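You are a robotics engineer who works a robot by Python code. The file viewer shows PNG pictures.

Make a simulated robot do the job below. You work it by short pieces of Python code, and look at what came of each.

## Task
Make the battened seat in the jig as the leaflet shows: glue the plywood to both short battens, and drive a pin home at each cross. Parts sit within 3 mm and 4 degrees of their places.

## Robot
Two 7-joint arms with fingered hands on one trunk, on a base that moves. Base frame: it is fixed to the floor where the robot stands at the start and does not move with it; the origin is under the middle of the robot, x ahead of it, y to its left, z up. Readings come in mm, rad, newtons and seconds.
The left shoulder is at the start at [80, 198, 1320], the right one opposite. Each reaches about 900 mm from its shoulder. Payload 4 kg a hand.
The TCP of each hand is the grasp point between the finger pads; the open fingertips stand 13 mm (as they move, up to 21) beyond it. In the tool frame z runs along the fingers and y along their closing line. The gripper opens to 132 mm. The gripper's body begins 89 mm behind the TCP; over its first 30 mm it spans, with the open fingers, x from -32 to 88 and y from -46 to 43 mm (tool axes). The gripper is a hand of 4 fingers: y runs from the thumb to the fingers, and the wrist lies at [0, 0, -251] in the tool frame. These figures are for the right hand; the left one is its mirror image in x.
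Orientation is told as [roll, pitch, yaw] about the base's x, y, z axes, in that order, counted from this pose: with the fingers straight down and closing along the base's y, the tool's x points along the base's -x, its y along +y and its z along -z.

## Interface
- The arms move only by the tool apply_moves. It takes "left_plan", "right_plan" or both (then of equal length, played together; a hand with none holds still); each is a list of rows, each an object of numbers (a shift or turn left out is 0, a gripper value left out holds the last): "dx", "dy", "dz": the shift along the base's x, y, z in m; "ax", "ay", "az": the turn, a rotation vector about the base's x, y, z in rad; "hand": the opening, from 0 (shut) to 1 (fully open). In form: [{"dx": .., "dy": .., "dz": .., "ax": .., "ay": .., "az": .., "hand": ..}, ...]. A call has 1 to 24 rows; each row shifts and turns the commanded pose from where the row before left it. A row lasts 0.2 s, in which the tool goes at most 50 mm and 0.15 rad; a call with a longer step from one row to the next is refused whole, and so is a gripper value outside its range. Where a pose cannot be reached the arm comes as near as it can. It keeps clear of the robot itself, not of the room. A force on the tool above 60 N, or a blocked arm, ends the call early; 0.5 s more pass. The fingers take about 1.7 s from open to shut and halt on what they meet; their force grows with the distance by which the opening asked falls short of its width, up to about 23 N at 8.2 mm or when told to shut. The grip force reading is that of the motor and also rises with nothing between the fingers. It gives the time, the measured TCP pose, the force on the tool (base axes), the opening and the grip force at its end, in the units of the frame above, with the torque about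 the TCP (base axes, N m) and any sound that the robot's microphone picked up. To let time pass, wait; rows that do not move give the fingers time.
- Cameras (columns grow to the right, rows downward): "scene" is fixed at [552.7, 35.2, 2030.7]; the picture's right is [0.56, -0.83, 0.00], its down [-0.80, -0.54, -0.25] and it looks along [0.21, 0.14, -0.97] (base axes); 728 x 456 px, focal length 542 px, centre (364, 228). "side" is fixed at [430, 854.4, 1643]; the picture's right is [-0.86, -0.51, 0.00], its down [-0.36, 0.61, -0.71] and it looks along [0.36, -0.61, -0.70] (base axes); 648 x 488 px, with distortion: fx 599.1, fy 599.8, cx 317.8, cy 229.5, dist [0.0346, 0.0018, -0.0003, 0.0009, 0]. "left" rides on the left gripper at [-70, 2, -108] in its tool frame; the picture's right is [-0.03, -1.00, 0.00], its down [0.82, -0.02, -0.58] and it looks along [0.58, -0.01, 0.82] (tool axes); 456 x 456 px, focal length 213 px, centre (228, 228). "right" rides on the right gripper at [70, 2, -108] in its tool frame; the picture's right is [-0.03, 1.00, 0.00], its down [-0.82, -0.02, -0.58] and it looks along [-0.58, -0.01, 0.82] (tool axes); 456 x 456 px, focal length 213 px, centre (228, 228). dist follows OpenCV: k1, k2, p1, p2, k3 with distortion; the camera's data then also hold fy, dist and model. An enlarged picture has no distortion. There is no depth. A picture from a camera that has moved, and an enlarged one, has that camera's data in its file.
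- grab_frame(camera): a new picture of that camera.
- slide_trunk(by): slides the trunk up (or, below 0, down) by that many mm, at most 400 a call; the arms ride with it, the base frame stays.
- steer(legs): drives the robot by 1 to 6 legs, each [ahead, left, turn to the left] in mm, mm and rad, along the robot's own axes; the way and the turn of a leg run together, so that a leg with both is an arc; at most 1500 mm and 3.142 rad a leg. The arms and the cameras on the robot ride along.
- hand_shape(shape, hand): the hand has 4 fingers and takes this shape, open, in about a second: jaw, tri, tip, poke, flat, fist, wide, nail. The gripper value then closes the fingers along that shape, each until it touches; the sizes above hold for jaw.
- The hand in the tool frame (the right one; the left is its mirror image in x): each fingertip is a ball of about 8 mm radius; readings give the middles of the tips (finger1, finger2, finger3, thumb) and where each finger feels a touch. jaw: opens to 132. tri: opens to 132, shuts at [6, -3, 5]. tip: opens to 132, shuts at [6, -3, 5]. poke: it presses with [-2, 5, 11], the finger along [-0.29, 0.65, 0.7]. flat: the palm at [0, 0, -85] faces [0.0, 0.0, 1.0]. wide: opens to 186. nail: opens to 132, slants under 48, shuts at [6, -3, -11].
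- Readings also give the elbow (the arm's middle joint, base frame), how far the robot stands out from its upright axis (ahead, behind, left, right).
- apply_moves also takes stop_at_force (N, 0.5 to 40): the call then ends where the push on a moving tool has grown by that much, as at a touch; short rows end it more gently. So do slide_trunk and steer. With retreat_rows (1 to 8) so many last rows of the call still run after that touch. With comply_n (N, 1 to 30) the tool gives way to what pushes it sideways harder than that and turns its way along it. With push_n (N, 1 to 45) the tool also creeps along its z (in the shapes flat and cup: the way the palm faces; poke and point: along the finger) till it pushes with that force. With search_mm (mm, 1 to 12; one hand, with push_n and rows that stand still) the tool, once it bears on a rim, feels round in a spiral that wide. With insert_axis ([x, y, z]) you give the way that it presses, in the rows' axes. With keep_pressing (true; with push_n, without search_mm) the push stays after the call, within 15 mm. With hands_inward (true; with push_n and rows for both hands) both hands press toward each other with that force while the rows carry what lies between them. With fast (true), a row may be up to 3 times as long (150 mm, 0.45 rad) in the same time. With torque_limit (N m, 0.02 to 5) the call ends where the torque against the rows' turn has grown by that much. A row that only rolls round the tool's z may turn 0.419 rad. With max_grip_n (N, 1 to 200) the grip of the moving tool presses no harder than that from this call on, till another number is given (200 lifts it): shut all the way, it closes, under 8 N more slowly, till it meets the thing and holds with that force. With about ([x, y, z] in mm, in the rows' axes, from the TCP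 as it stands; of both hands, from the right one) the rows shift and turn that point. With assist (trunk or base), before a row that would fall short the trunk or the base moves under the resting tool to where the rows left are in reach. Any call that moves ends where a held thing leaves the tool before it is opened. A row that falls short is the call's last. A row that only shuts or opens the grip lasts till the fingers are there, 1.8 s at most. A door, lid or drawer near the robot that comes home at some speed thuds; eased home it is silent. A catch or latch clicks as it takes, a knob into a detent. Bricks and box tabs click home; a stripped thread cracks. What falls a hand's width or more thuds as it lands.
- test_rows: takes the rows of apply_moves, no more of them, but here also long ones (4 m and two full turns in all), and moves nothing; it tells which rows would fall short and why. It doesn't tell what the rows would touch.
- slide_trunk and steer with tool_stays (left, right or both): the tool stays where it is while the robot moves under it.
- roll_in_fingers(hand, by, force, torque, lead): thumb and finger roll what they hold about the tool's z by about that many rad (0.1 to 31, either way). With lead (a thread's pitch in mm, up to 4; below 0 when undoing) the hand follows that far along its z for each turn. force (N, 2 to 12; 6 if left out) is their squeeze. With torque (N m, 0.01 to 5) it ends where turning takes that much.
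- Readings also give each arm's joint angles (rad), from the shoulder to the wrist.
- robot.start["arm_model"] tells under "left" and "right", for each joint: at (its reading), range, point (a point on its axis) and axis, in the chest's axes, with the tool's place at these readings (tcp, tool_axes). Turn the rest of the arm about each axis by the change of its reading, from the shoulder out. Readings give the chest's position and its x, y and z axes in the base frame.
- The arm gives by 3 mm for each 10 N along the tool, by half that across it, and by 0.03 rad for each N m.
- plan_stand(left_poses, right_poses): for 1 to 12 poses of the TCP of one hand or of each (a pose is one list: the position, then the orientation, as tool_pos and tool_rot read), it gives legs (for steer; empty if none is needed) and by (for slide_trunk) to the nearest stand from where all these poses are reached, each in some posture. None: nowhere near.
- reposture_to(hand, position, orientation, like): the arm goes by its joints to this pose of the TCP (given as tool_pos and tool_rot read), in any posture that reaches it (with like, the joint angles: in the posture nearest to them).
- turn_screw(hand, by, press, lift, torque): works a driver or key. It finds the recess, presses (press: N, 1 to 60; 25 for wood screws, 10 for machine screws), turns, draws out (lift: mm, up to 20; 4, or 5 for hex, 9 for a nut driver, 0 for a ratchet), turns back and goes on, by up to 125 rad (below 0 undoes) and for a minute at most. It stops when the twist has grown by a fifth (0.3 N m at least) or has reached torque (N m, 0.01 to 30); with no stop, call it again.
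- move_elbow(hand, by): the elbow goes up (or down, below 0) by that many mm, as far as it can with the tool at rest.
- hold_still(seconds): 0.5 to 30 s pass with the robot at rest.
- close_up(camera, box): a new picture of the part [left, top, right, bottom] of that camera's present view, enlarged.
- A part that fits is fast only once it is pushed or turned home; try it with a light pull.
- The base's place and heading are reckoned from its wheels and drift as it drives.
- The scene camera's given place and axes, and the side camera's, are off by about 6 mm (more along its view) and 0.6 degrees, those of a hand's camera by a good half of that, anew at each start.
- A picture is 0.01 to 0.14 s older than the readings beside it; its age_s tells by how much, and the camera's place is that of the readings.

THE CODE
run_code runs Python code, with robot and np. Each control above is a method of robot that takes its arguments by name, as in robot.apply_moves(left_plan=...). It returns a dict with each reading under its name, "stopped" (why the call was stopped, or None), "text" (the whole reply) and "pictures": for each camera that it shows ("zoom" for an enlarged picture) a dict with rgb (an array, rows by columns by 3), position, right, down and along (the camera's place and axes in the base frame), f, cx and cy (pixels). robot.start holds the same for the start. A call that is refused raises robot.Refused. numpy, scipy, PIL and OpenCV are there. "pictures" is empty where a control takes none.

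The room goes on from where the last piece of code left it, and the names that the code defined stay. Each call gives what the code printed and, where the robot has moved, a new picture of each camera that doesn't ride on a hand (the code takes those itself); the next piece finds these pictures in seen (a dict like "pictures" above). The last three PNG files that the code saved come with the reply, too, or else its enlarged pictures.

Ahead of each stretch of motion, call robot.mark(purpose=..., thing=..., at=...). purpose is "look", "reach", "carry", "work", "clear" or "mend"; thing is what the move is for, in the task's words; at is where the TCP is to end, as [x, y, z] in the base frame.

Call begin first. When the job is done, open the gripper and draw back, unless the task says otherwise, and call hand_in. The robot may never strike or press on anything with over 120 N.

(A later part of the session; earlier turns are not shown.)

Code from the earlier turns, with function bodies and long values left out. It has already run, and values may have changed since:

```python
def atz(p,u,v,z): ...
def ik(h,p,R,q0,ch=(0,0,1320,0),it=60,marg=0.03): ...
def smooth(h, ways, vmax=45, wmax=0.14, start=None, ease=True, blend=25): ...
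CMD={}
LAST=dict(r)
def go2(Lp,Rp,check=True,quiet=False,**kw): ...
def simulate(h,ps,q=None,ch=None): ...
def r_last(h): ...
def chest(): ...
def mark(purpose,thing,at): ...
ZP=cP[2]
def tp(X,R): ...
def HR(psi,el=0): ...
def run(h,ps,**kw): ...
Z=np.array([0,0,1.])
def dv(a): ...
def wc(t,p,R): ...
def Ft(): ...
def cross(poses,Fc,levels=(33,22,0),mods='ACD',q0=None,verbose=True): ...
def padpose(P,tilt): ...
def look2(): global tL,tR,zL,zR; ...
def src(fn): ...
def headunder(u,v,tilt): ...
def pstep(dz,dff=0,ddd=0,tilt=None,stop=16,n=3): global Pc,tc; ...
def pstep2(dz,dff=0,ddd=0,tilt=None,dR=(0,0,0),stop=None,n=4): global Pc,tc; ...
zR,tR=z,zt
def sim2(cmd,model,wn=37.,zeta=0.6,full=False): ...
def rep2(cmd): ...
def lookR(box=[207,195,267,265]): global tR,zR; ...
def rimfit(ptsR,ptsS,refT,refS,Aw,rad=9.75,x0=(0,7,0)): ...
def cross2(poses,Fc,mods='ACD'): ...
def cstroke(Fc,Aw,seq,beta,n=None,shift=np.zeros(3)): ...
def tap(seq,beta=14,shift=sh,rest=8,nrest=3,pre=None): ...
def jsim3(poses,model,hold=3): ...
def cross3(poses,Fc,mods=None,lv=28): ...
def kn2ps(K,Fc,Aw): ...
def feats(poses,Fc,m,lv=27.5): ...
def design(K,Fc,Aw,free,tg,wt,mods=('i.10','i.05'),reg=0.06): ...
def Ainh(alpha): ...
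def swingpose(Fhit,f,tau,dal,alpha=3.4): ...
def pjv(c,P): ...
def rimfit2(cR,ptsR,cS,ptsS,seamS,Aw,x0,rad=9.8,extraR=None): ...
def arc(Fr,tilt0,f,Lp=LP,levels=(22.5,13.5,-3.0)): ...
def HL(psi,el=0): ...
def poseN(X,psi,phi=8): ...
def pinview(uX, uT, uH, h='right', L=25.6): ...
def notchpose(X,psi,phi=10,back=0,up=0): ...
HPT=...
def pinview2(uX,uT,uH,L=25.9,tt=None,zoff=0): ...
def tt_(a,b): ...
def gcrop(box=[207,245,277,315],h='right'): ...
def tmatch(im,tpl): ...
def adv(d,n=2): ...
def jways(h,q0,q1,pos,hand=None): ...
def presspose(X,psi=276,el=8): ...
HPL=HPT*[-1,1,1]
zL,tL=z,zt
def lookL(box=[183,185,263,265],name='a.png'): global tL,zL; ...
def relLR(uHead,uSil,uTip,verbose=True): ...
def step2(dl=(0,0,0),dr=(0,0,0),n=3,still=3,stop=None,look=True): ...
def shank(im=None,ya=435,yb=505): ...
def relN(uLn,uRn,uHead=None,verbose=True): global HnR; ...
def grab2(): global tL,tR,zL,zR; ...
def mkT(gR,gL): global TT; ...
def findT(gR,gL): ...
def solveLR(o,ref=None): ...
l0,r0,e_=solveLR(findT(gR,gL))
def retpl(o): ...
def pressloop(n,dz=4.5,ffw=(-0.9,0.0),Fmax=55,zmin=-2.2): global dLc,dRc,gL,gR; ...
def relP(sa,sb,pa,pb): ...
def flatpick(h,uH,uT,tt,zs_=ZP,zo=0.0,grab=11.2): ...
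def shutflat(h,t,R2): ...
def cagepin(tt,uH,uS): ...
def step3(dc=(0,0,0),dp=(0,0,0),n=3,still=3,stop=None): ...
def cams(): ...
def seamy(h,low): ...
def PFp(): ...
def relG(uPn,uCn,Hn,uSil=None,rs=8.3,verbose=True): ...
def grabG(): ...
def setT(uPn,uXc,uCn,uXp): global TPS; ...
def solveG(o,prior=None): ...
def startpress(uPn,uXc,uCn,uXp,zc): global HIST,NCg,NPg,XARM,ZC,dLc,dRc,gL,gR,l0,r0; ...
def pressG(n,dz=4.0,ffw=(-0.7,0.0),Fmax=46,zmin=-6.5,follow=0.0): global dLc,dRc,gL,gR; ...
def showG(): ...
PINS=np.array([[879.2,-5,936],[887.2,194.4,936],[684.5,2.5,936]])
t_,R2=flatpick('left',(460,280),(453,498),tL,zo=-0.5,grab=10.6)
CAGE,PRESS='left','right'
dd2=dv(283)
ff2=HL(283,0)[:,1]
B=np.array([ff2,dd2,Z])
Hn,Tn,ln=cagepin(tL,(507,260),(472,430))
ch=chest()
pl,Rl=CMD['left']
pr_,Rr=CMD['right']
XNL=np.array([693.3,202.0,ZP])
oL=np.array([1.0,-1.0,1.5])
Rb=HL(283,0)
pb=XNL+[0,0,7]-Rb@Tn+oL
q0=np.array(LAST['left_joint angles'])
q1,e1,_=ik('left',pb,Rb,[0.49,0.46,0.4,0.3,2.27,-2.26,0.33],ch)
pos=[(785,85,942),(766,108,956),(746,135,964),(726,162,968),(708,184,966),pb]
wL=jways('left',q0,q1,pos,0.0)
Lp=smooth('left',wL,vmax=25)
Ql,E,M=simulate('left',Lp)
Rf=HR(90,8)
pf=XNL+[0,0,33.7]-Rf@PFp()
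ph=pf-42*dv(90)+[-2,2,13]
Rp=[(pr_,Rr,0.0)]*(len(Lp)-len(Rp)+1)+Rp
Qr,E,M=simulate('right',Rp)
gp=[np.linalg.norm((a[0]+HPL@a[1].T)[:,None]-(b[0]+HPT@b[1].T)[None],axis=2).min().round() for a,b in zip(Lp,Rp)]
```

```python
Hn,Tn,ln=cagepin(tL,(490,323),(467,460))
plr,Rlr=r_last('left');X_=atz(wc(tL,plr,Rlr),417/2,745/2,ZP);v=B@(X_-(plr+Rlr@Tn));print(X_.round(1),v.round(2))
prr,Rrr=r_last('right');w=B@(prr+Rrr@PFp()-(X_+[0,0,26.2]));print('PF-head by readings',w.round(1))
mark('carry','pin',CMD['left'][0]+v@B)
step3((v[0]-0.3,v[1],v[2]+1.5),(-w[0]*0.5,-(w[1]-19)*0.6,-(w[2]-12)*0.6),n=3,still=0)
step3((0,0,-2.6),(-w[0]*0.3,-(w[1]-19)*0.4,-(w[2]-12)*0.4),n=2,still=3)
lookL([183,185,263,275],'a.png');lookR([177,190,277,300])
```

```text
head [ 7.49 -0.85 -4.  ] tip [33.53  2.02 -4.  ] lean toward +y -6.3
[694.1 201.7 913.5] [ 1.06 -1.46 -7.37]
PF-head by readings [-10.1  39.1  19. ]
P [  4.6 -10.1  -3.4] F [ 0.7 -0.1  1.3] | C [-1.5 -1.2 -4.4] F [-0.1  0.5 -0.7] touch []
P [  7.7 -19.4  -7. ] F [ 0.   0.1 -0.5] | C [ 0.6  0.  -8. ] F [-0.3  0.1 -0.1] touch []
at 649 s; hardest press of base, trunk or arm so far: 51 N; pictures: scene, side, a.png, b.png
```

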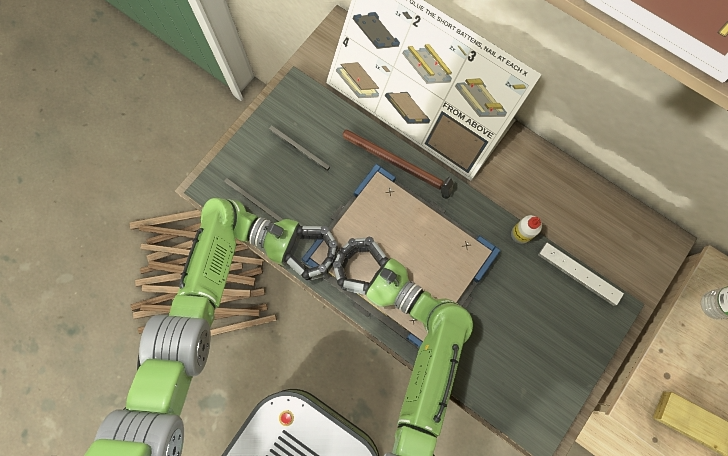

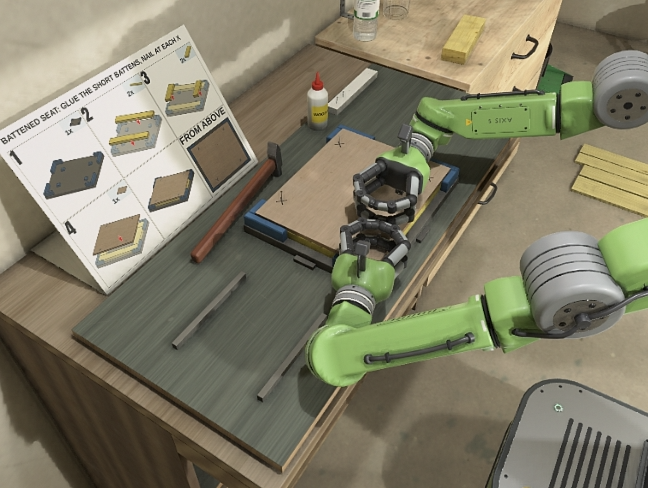

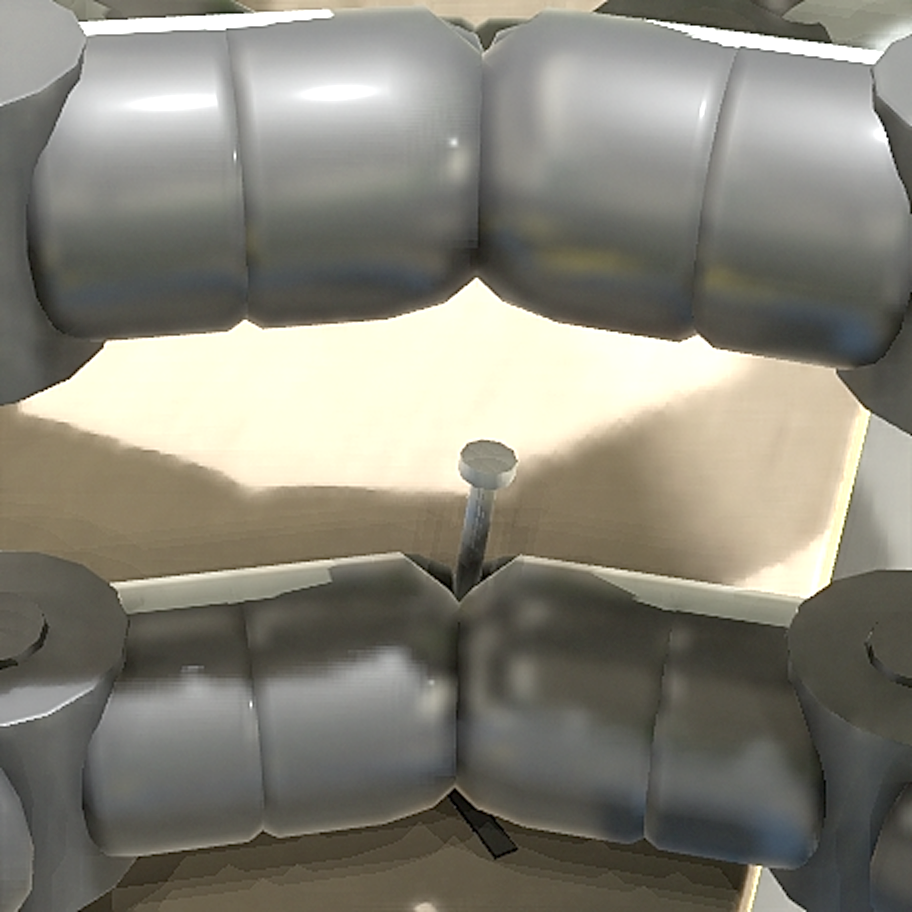

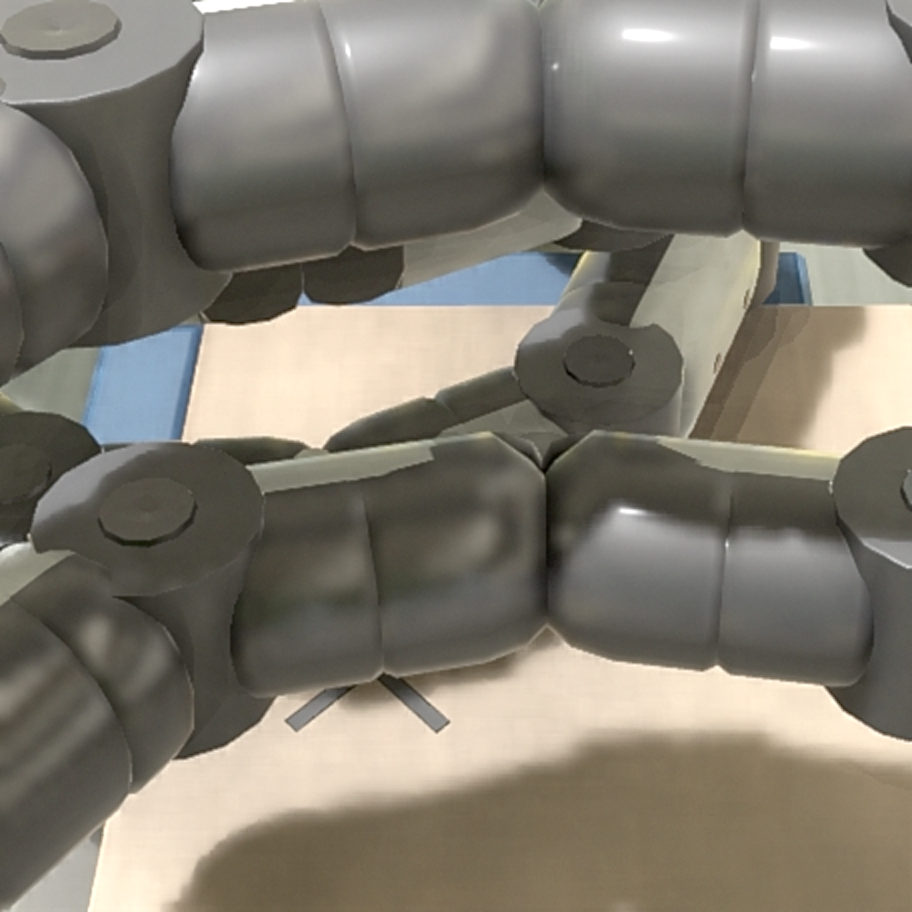

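```python
Hn,Tn,ln=cagepin(tL,(488,458),(467,585))
prr,Rrr=r_last('right');Xr_=atz(wc(tR,prr,Rrr),370/2,668/2,ZP);w=B@(prr+Rrr@PFp()-(Xr_+[0,0,26.2]));print(Xr_.round(1),'PF-head by right camera',w.round(1))
mark('reach','pin',CMD['right'][0]-(w-[0,3,10])@B)
step3((0,0,-0.8),(-w[0],-(w[1]-3.5),-(w[2]-10.2)),n=3,still=3)
BXL=[178,185,258,275];BXR=[180,220,260,300]
lookL(BXL,'a.png');lookR(BXR)
```

```text
head [ 7.55 -0.84 -4.  ] tip [33.6   1.97 -4.  ] lean toward +y -6.2
[693.5 200.8 913.5] PF-head by right camera [-1.5 19.  12. ]
P [ 10.4 -34.2  -8.7] F [ 0.   0.3 -0.3] | C [-0.7 -1.1 -9.8] F [-0.3  0.2  0.3] touch []
at 650 s; hardest press of base, trunk or arm so far: 51 N; pictures: scene, side, a.png, b.png
```

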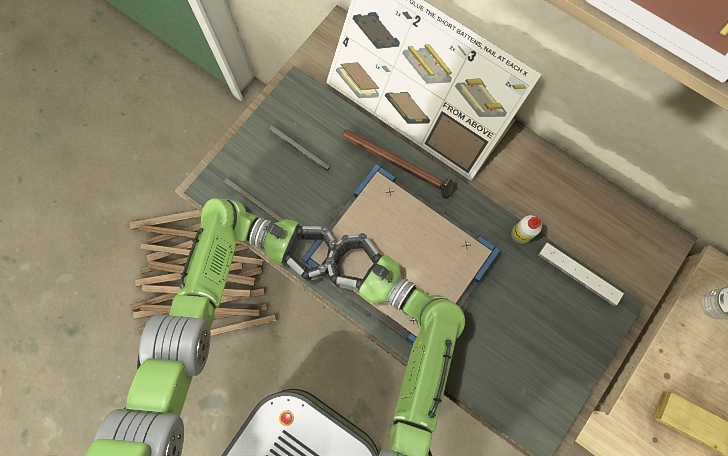

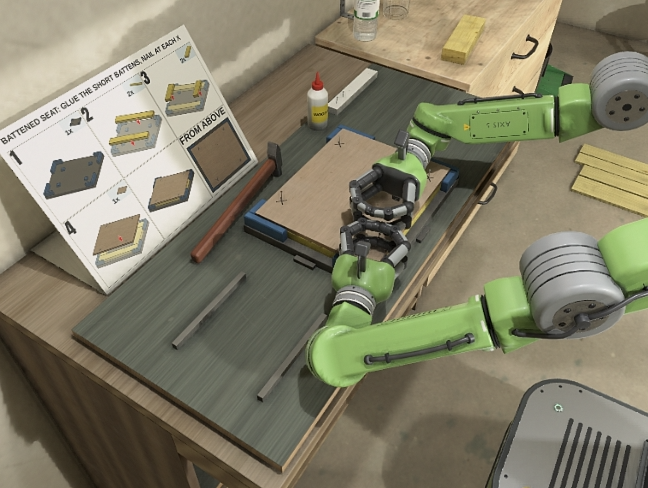

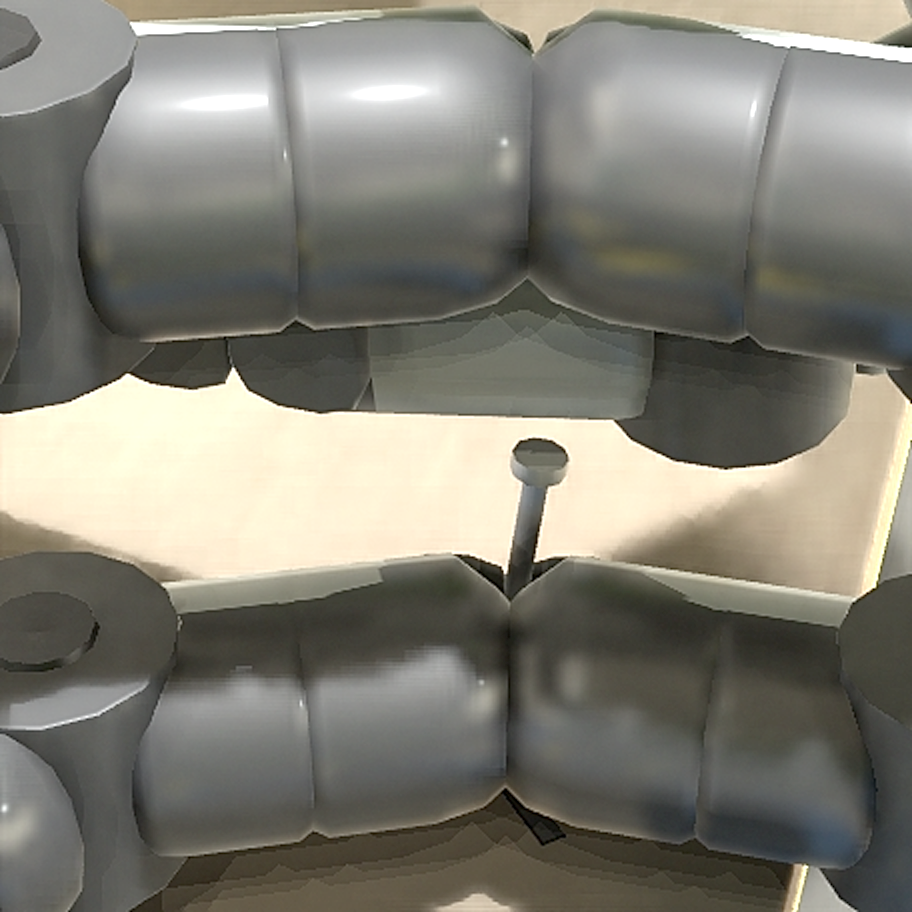

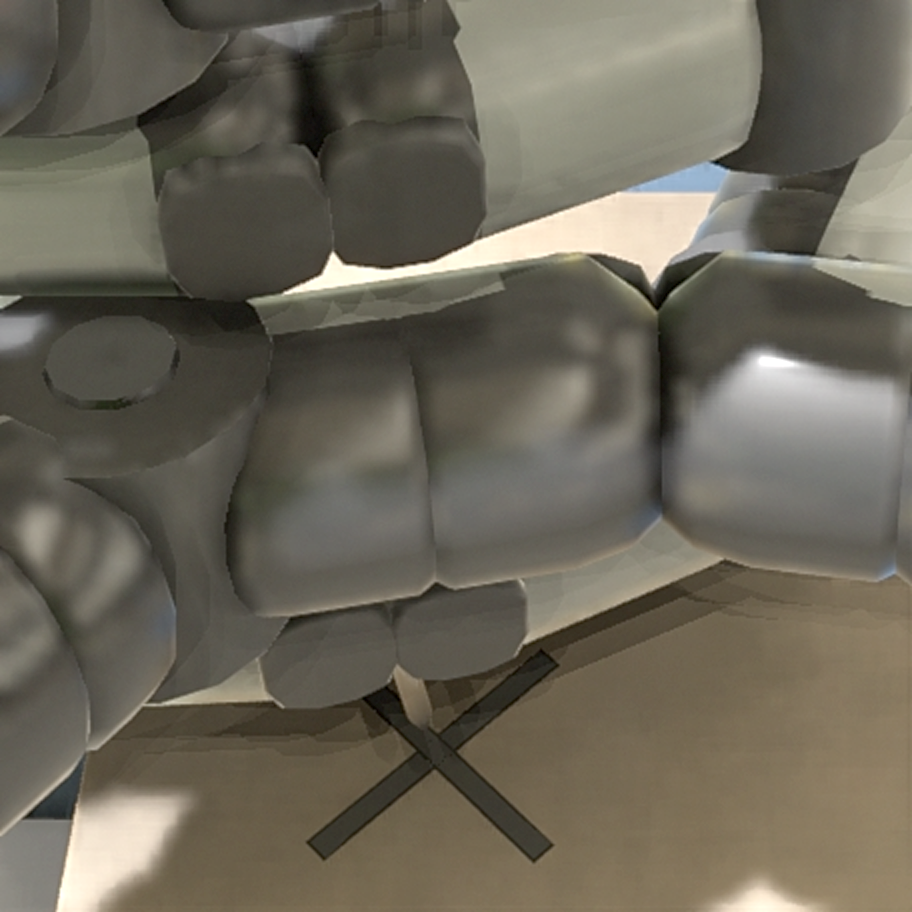

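```python
mark('work','pin',CMD['left'][0]+np.array([2.6,0.8,-1.4])@B)
step3((0.6,0.8,-0.3),(0,0,0),n=1,still=0)
step3((0,0,-1.3),(0,0,0),n=2,still=1)
step3((2.1,0,0),(0.5,0,0),n=2,still=3)
lookL(BXL,'a.png');lookR(BXR)
```

```text
P [ 10.4 -34.3  -8.7] F [-0.4  0.2  0.4] | C [  1.5  -0.5 -10.1] F [-0.2 -1.1 -0.6] touch []
P [ 10.5 -34.3  -8.8] F [-0.4 -0.7 -0.5] | C [ 2.7 -1.8 -9.1] F [ 0.4 -0.2  1.2] touch []
P [ 10.9 -34.7  -9.2] F [-0.1  0.2 -0.2] | C [  3.6  -2.2 -10.5] F [-0.2  0.2  0.5] touch []
at 653 s; hardest press of base, trunk or arm so far: 51 N; pictures: scene, side, a.png, b.png
```

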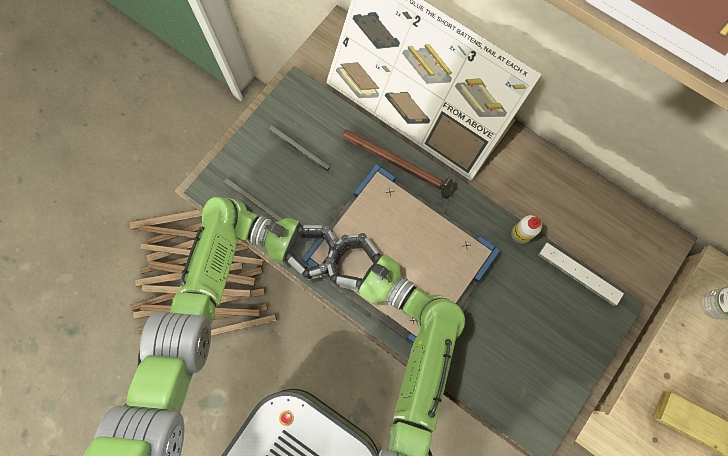

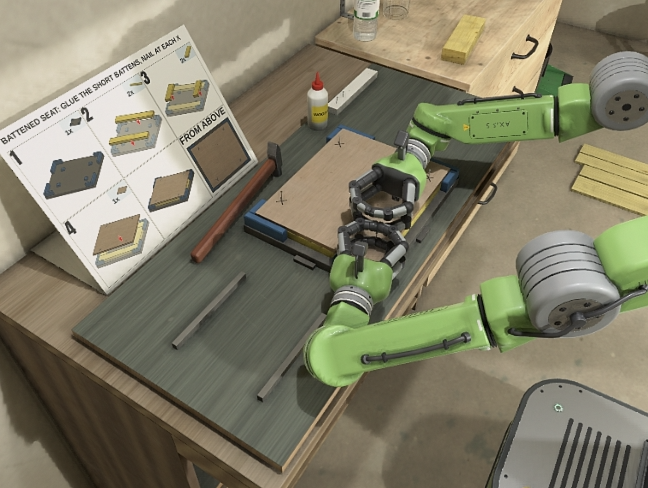

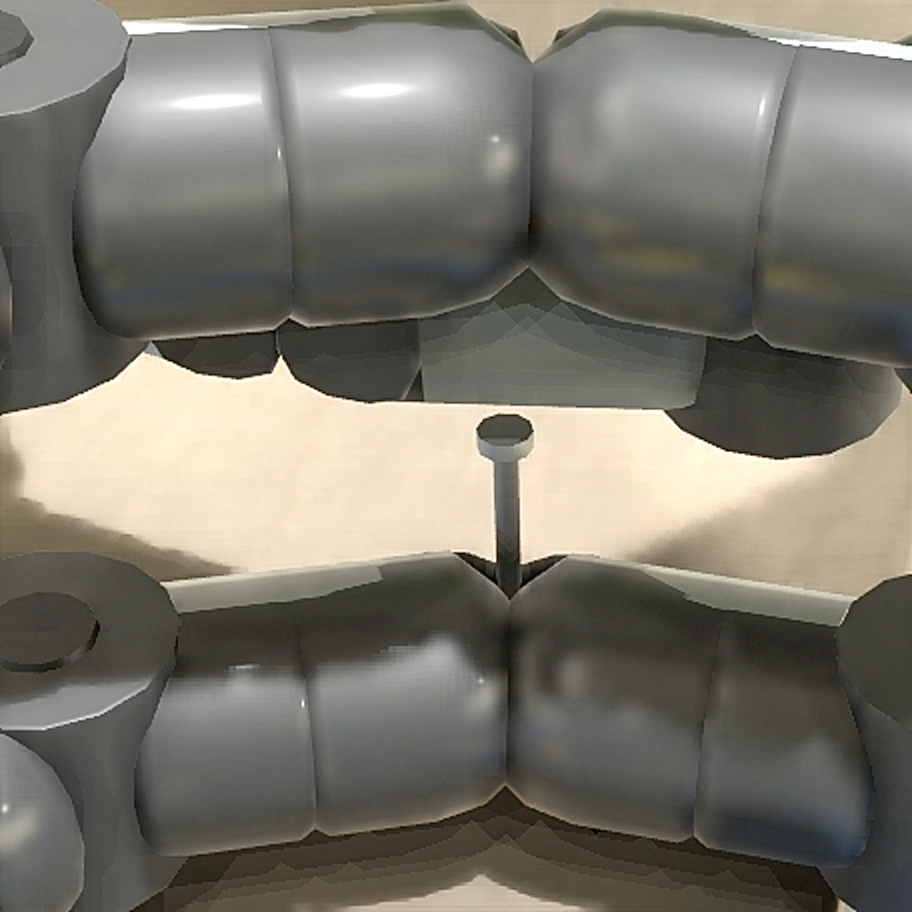

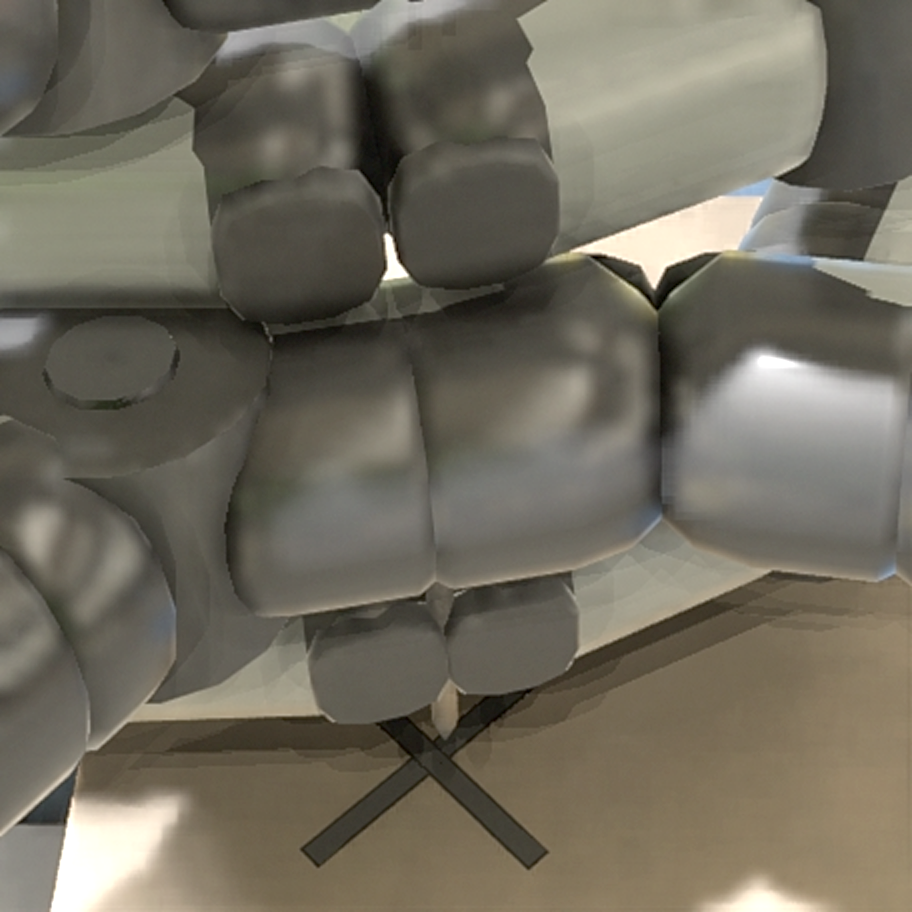

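```python
Hn,Tn,ln=cagepin(tL,(505,430),(509,590))
v=relG((279,312),(387,230),Hn,uSil=(520,406),rs=10.1)
dcf=-np.clip(np.radians(ln)*14,-1,1)*0.8;print(dcf)
mark('work','pin',CMD['right'][0]-(v-[0,0,7])@B)
step3((dcf,0,0.3),(-v[0]+dcf*1.8,-v[1],-(v[2]-9.0)),n=3,still=3)
lookL(BXL,'a.png');lookR(BXR)
```

```text
head [ 5.5   1.26 -4.  ] tip [31.69  0.3  -4.  ] lean toward +y 2.1
PF-head [-1.44  4.91 11.08] res [-0.5   0.16  0.6   0.07  0.  ] ('silhouette radius', np.float64(10.43))
-0.4101890990672984
P [ 10.7 -38.2 -10.2] F [-0.8  1.2 -0.2] | C [  3.2  -2.5 -10.5] F [ 0.6 -1.3  0.6] touch [[-9.7, -26.0, -12.3]]
at 654 s; hardest press of base, trunk or arm so far: 51 N; pictures: scene, side, a.png, b.png
```

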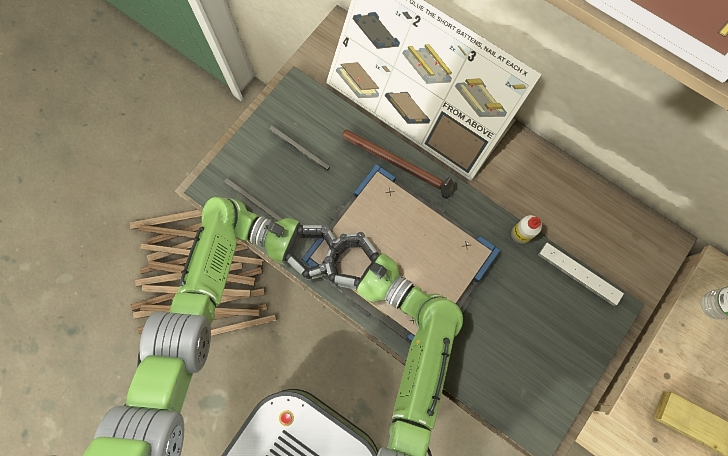

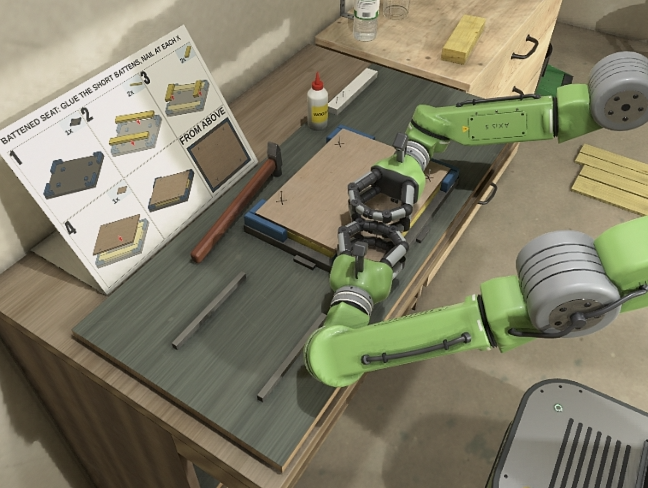

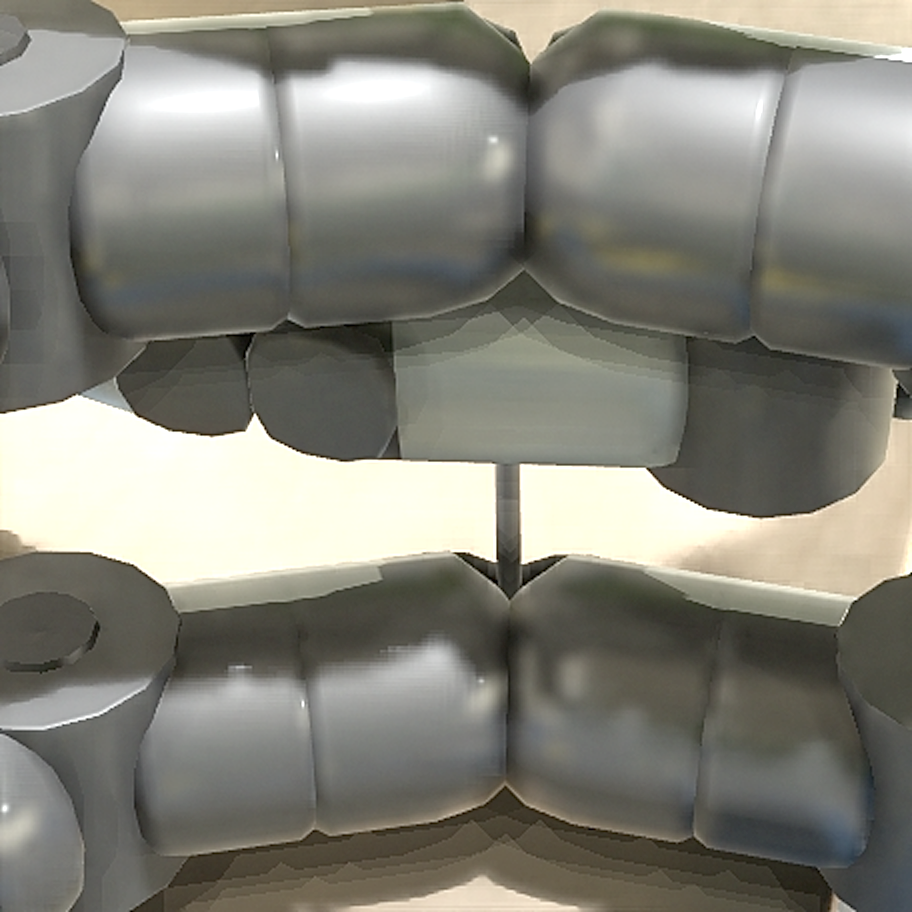

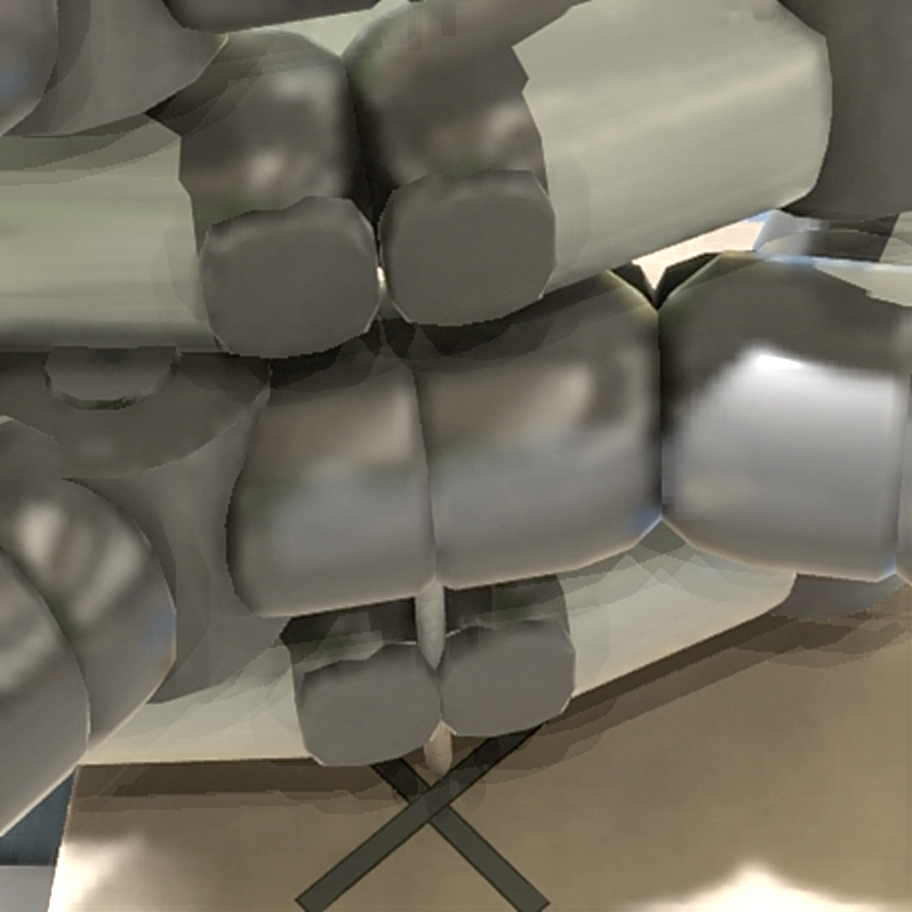

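```python
Hn[1]=1.1
v=relG((250,370),(378,262),Hn,uSil=(510,463),rs=10.1)
mark('work','pin',CMD['right'][0]-[0,0,3])
step3((-0.3,0.9,1.9),(-v[0]-0.4,-v[1]+0.9+0.3,-(v[2]-8.8)),n=2,still=0)
step3((0,0,0.2),(0,0,-2.2),n=2,still=3)
lookL(BXL,'a.png');lookR(BXR)
```

```text
PF-head [-0.2   1.3   9.45] res [-0.72  0.23  0.88  0.09  0.  ] ('silhouette radius', np.float64(10.39))
P [ 10.6 -38.  -10.7] F [ 0.1 -0.6  1.5] | C [ 2.  -1.1 -9.1] F [-0.2 -0.7 -1.8] touch []
P [ 11.8 -40.7 -12.7] F [0.1 0.5 3.2] | C [ 2.1 -1.3 -8.9] F [ 0.  -0.6 -2. ] touch []
at 656 s; hardest press of base, trunk or arm so far: 51 N; pictures: scene, side, a.png, b.png
```

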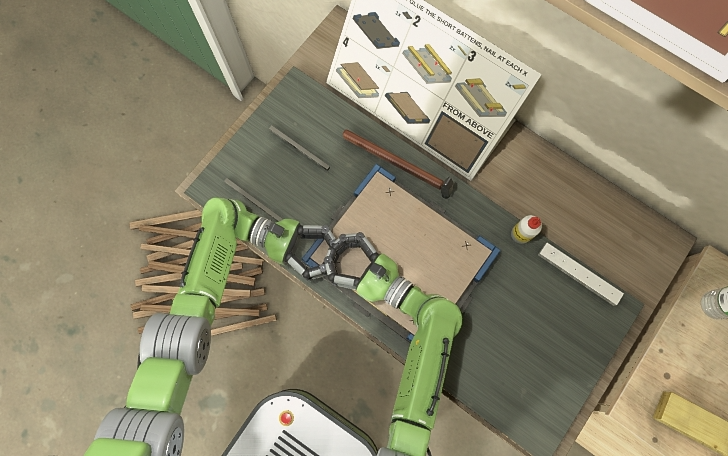

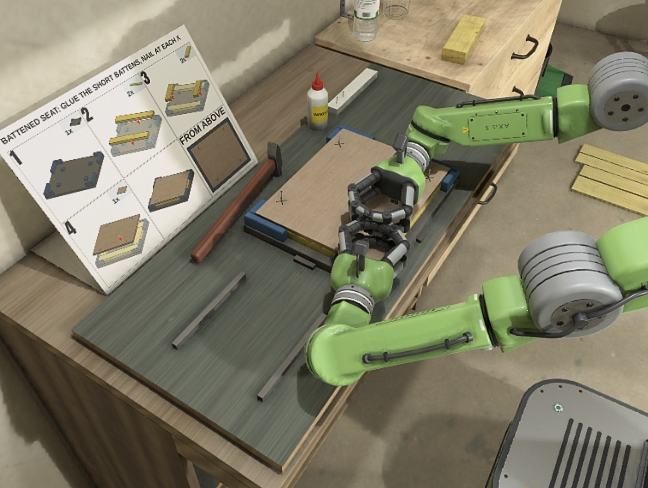

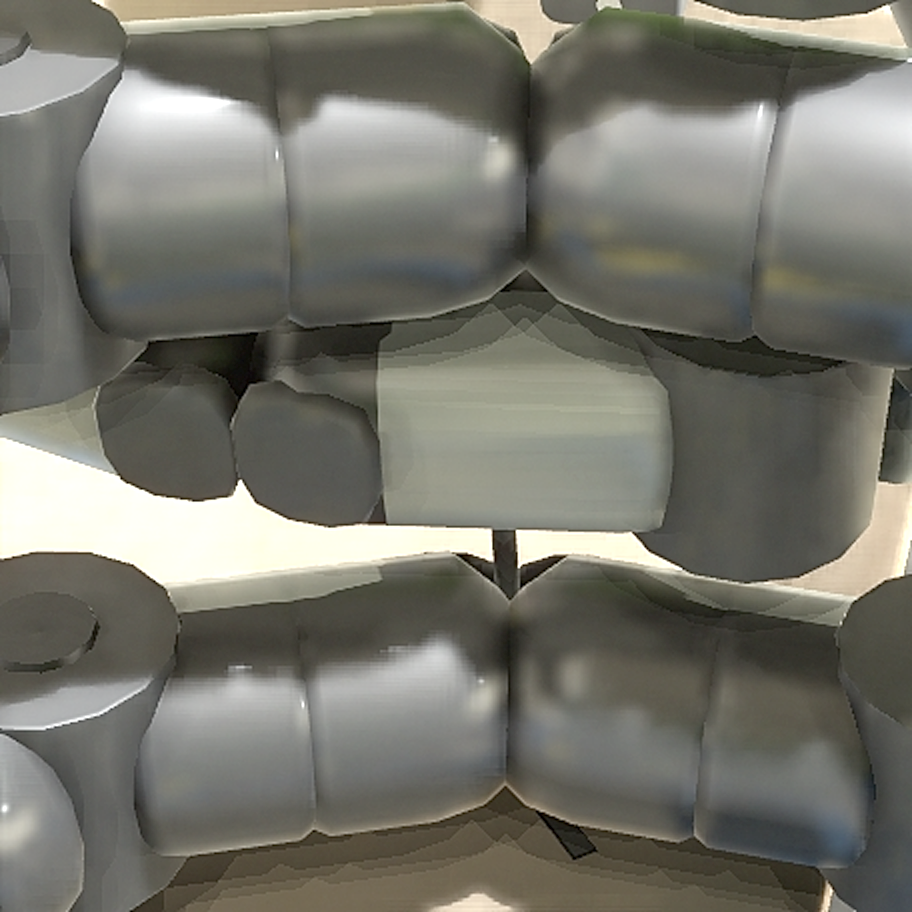

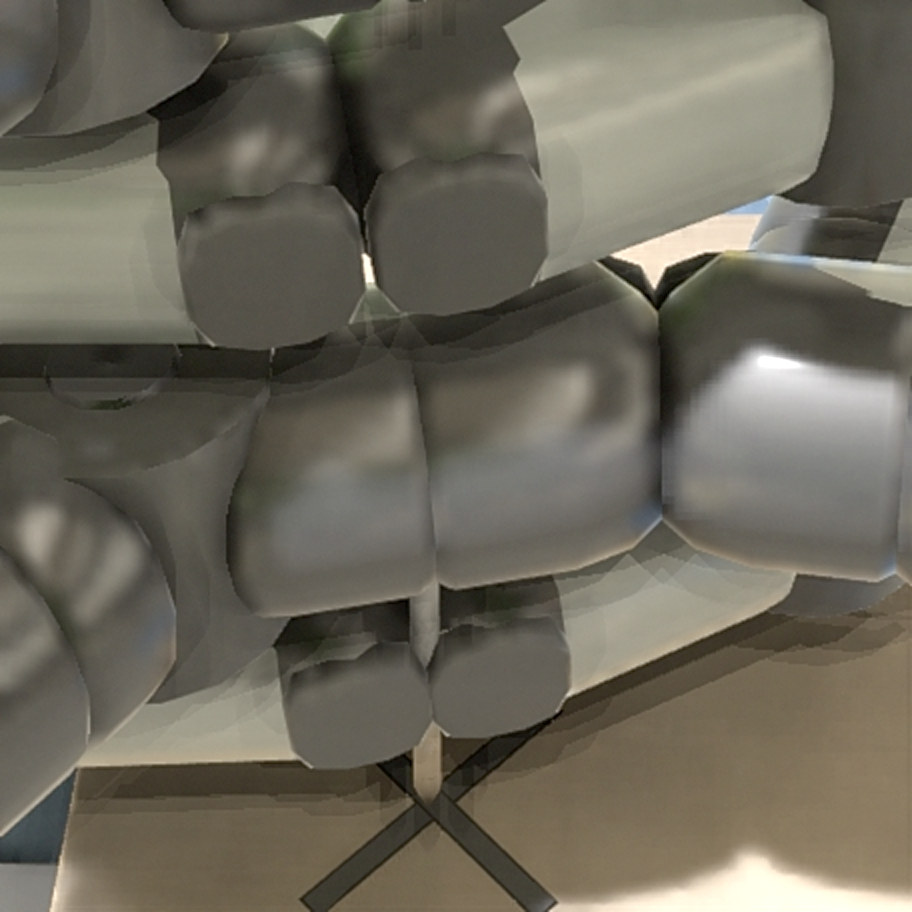

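```python
Hn=np.array([7.4,1.4,-4.0])
v=relG((234,441),(364,250),Hn,uSil=(505,527),rs=10.1)
Z00=r_last(CAGE)[0][2];startpress((234,441),None,(364,250),(432,810),15.6)
# aim: presser centred on the head, head over the tip
l0=l0-np.array([v[0]+0.6,v[1]*0.8,0]);dLc=np.array([v[0]+0.6,v[1]*0.8,0])*0.8;print(dLc)
mark('work','pin',CMD[PRESS][0]-[0,0,25])
step3((-0.4,0,0),(-dLc[0],-dLc[1],0),n=1,still=0);dLc=np.zeros(3)
pressG(3,dz=3.5,ffw=(-0.9,0.0),zmin=-2.8,Fmax=26)
```

```text
PF-head [ 0.29 -0.88  7.99] res [-0.73  0.24  0.93  0.09  0.  ] ('silhouette radius', np.float64(10.15))
start [ 1.24 -1.04 34.19] [-0.49 -0.17 15.6 ] 0.93
[ 0.71237441 -0.56169919  0.        ]
P [  9.2 -38.2 -12.1] F [ 0.9 -0.2  3.2] | C [ 2.  -1.2 -8.9] F [-1.2 -0.5 -0.5] touch []
P [  9.1 -39.8 -12.7] F [ 0.3 -0.2  9.5] | C [ 1.9 -1.1 -8.6] F [-0.1 -0.2 -1.8] touch []
   cmd [-0.8  0.  -3.5] [0. 0. 0.] dP [ 0.21 -0.13 -0.87] dC [-0.25  0.17  0.21] res 0.92 [0.98, 0.94, 0.96]
P [  9.8 -40.2 -13.6] F [-0.2 -0.5 15.3] | C [ 1.3 -0.5 -8.7] F [ 1.  -0.2 -1.4] touch [[-21.3, -7.7, -10.0]]
   cmd [-0.9  0.1 -3.5] [-0. -0.  0.] dP [ 0.27 -0.58 -1.68] dC [-0.48 -0.08  0.14] res 0.86 [1.0, 0.95, 0.99]
P [ 10.3 -40.1 -13.9] F [-0.7 -0.8 22.4] | C [ 1.  -0.3 -8.2] F [ 1.9 -1.2 -2.4] touch [[-22.2, -9.2, -10.6]]
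   cmd [-1.   0.4 -3.5] [ 0.2 -0.   0. ] dP [ 0.89 -0.57 -2.12] dC [-0.68  0.13  0.49] res 0.94 [0.99, 0.94, 0.99]
at 660 s; hardest press of base, trunk or arm so far: 51 N; pictures: scene, side, a.png, b.png
```

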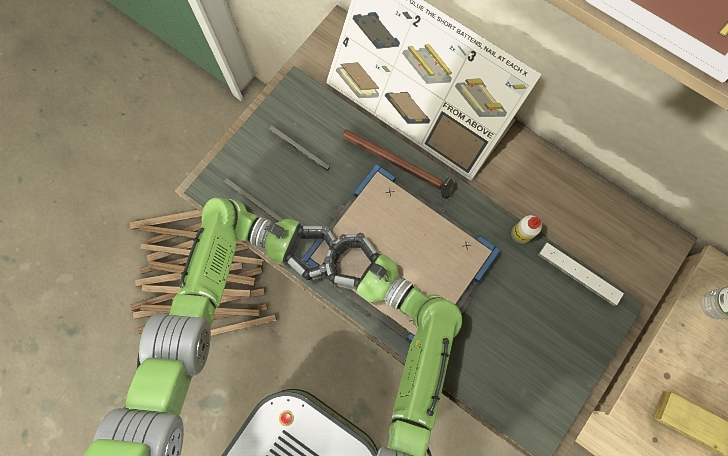

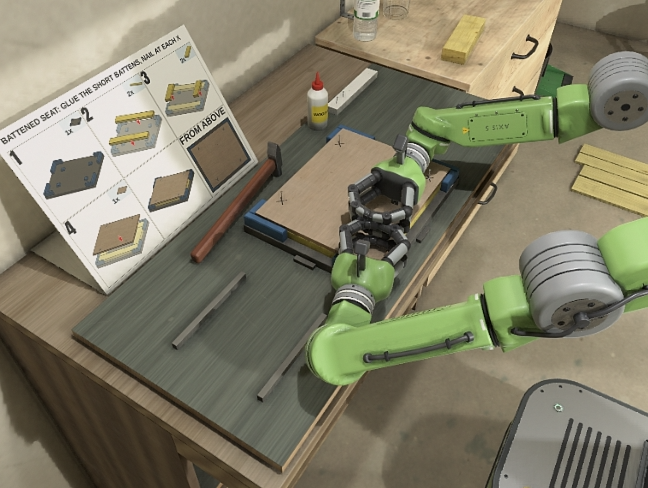

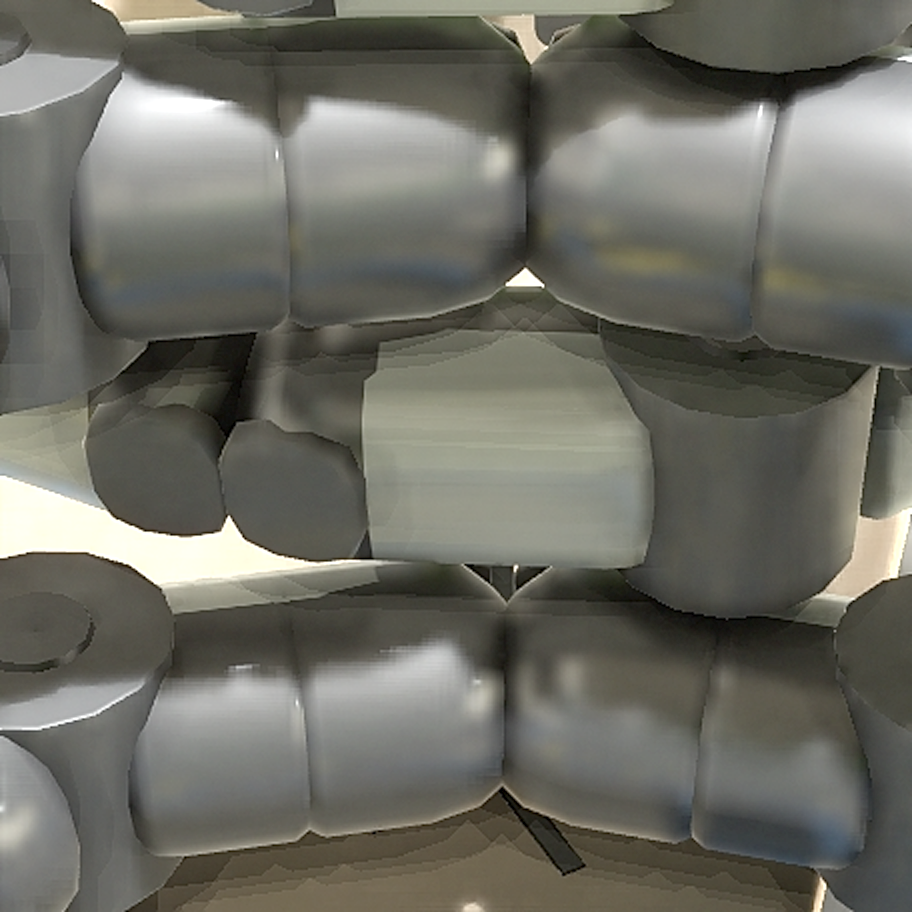

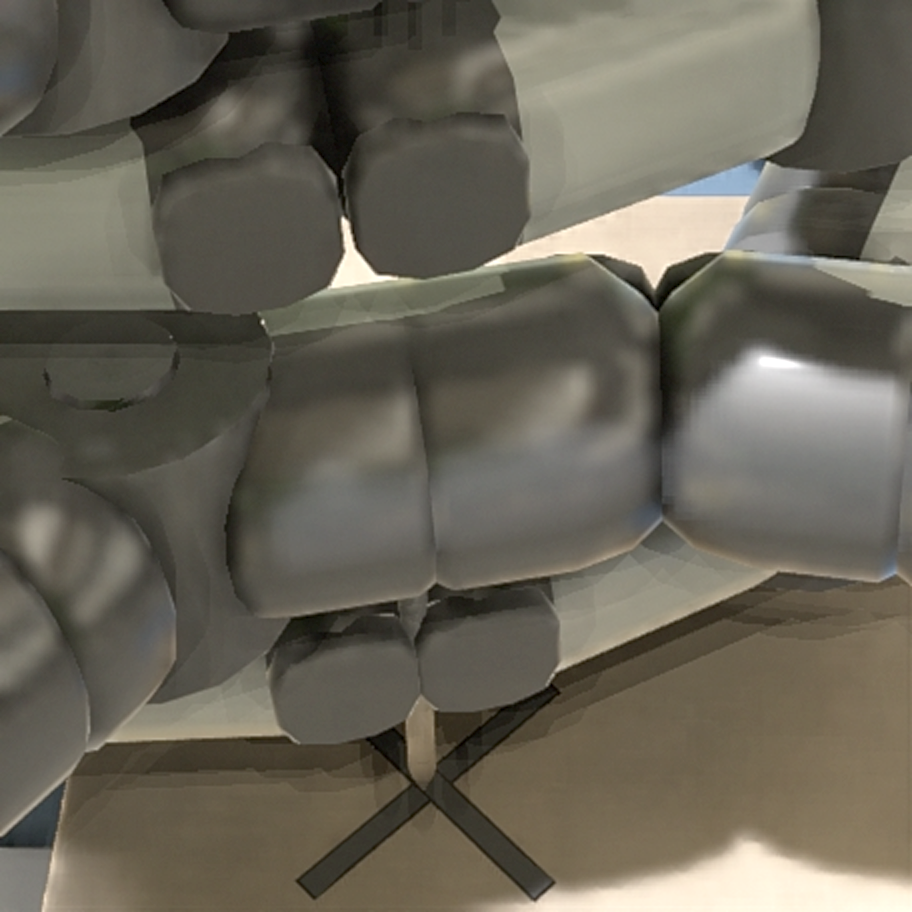

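```python
step3((0.3,0,-1.0),(-0.3,0,0),n=1,still=0)
pressG(3,dz=4,ffw=(-1.0,0.0),Fmax=40,zmin=-7,follow=1.2)
```

```text
P [ 10.  -39.9 -13.9] F [ 0.9  0.1 21.7] | C [ 1.7 -0.2 -8.4] F [-1.4 -0.5  1.2] touch [[-21.9, -9.5, -11.0]]
P [ 10.1 -37.8 -15.4] F [ 1.  -0.5 28.4] | C [ 1.  -0.5 -8.5] F [-0.9 -1.4  0.3] touch [[-21.8, -8.7, -10.4]]
   cmd [-1.6  0.4 -4. ] [ 0.4 -0.3  0. ] dP [ 0.21  0.63 -2.24] dC [0.08 0.5  0.28] res 0.94 [0.99, 0.96, 0.97]
P [  9.8 -36.9 -17.1] F [ 1.9 -0.4 31.1] | C [ 2.7 -0.  -9.7] F [-0.9 -1.2  1.3] touch [[-21.3, -8.1, -11.3]]
   cmd [-1.1 -0.4 -4. ] [-0.2 -0.3 -1.2] dP [-0.32  0.62 -3.66] dC [ 0.41  0.38 -0.56] res 0.94 [0.99, 0.95, 0.99]
P [ 10.  -38.7 -16.3] F [ 1.3 -0.9 36.2] | C [  2.9   0.3 -11.4] F [1.  0.1 0.9] touch [[-22.3, -10.3, -10.8]]
   cmd [-0.8 -0.4 -4. ] [-0.2 -0.3 -1.2] dP [-0.26  0.37 -4.25] dC [-0.02  0.33 -1.75] res 0.9 [0.98, 0.93, 0.98]
at 665 s; hardest press of base, trunk or arm so far: 51 N; pictures: scene, side, a.png, b.png
```

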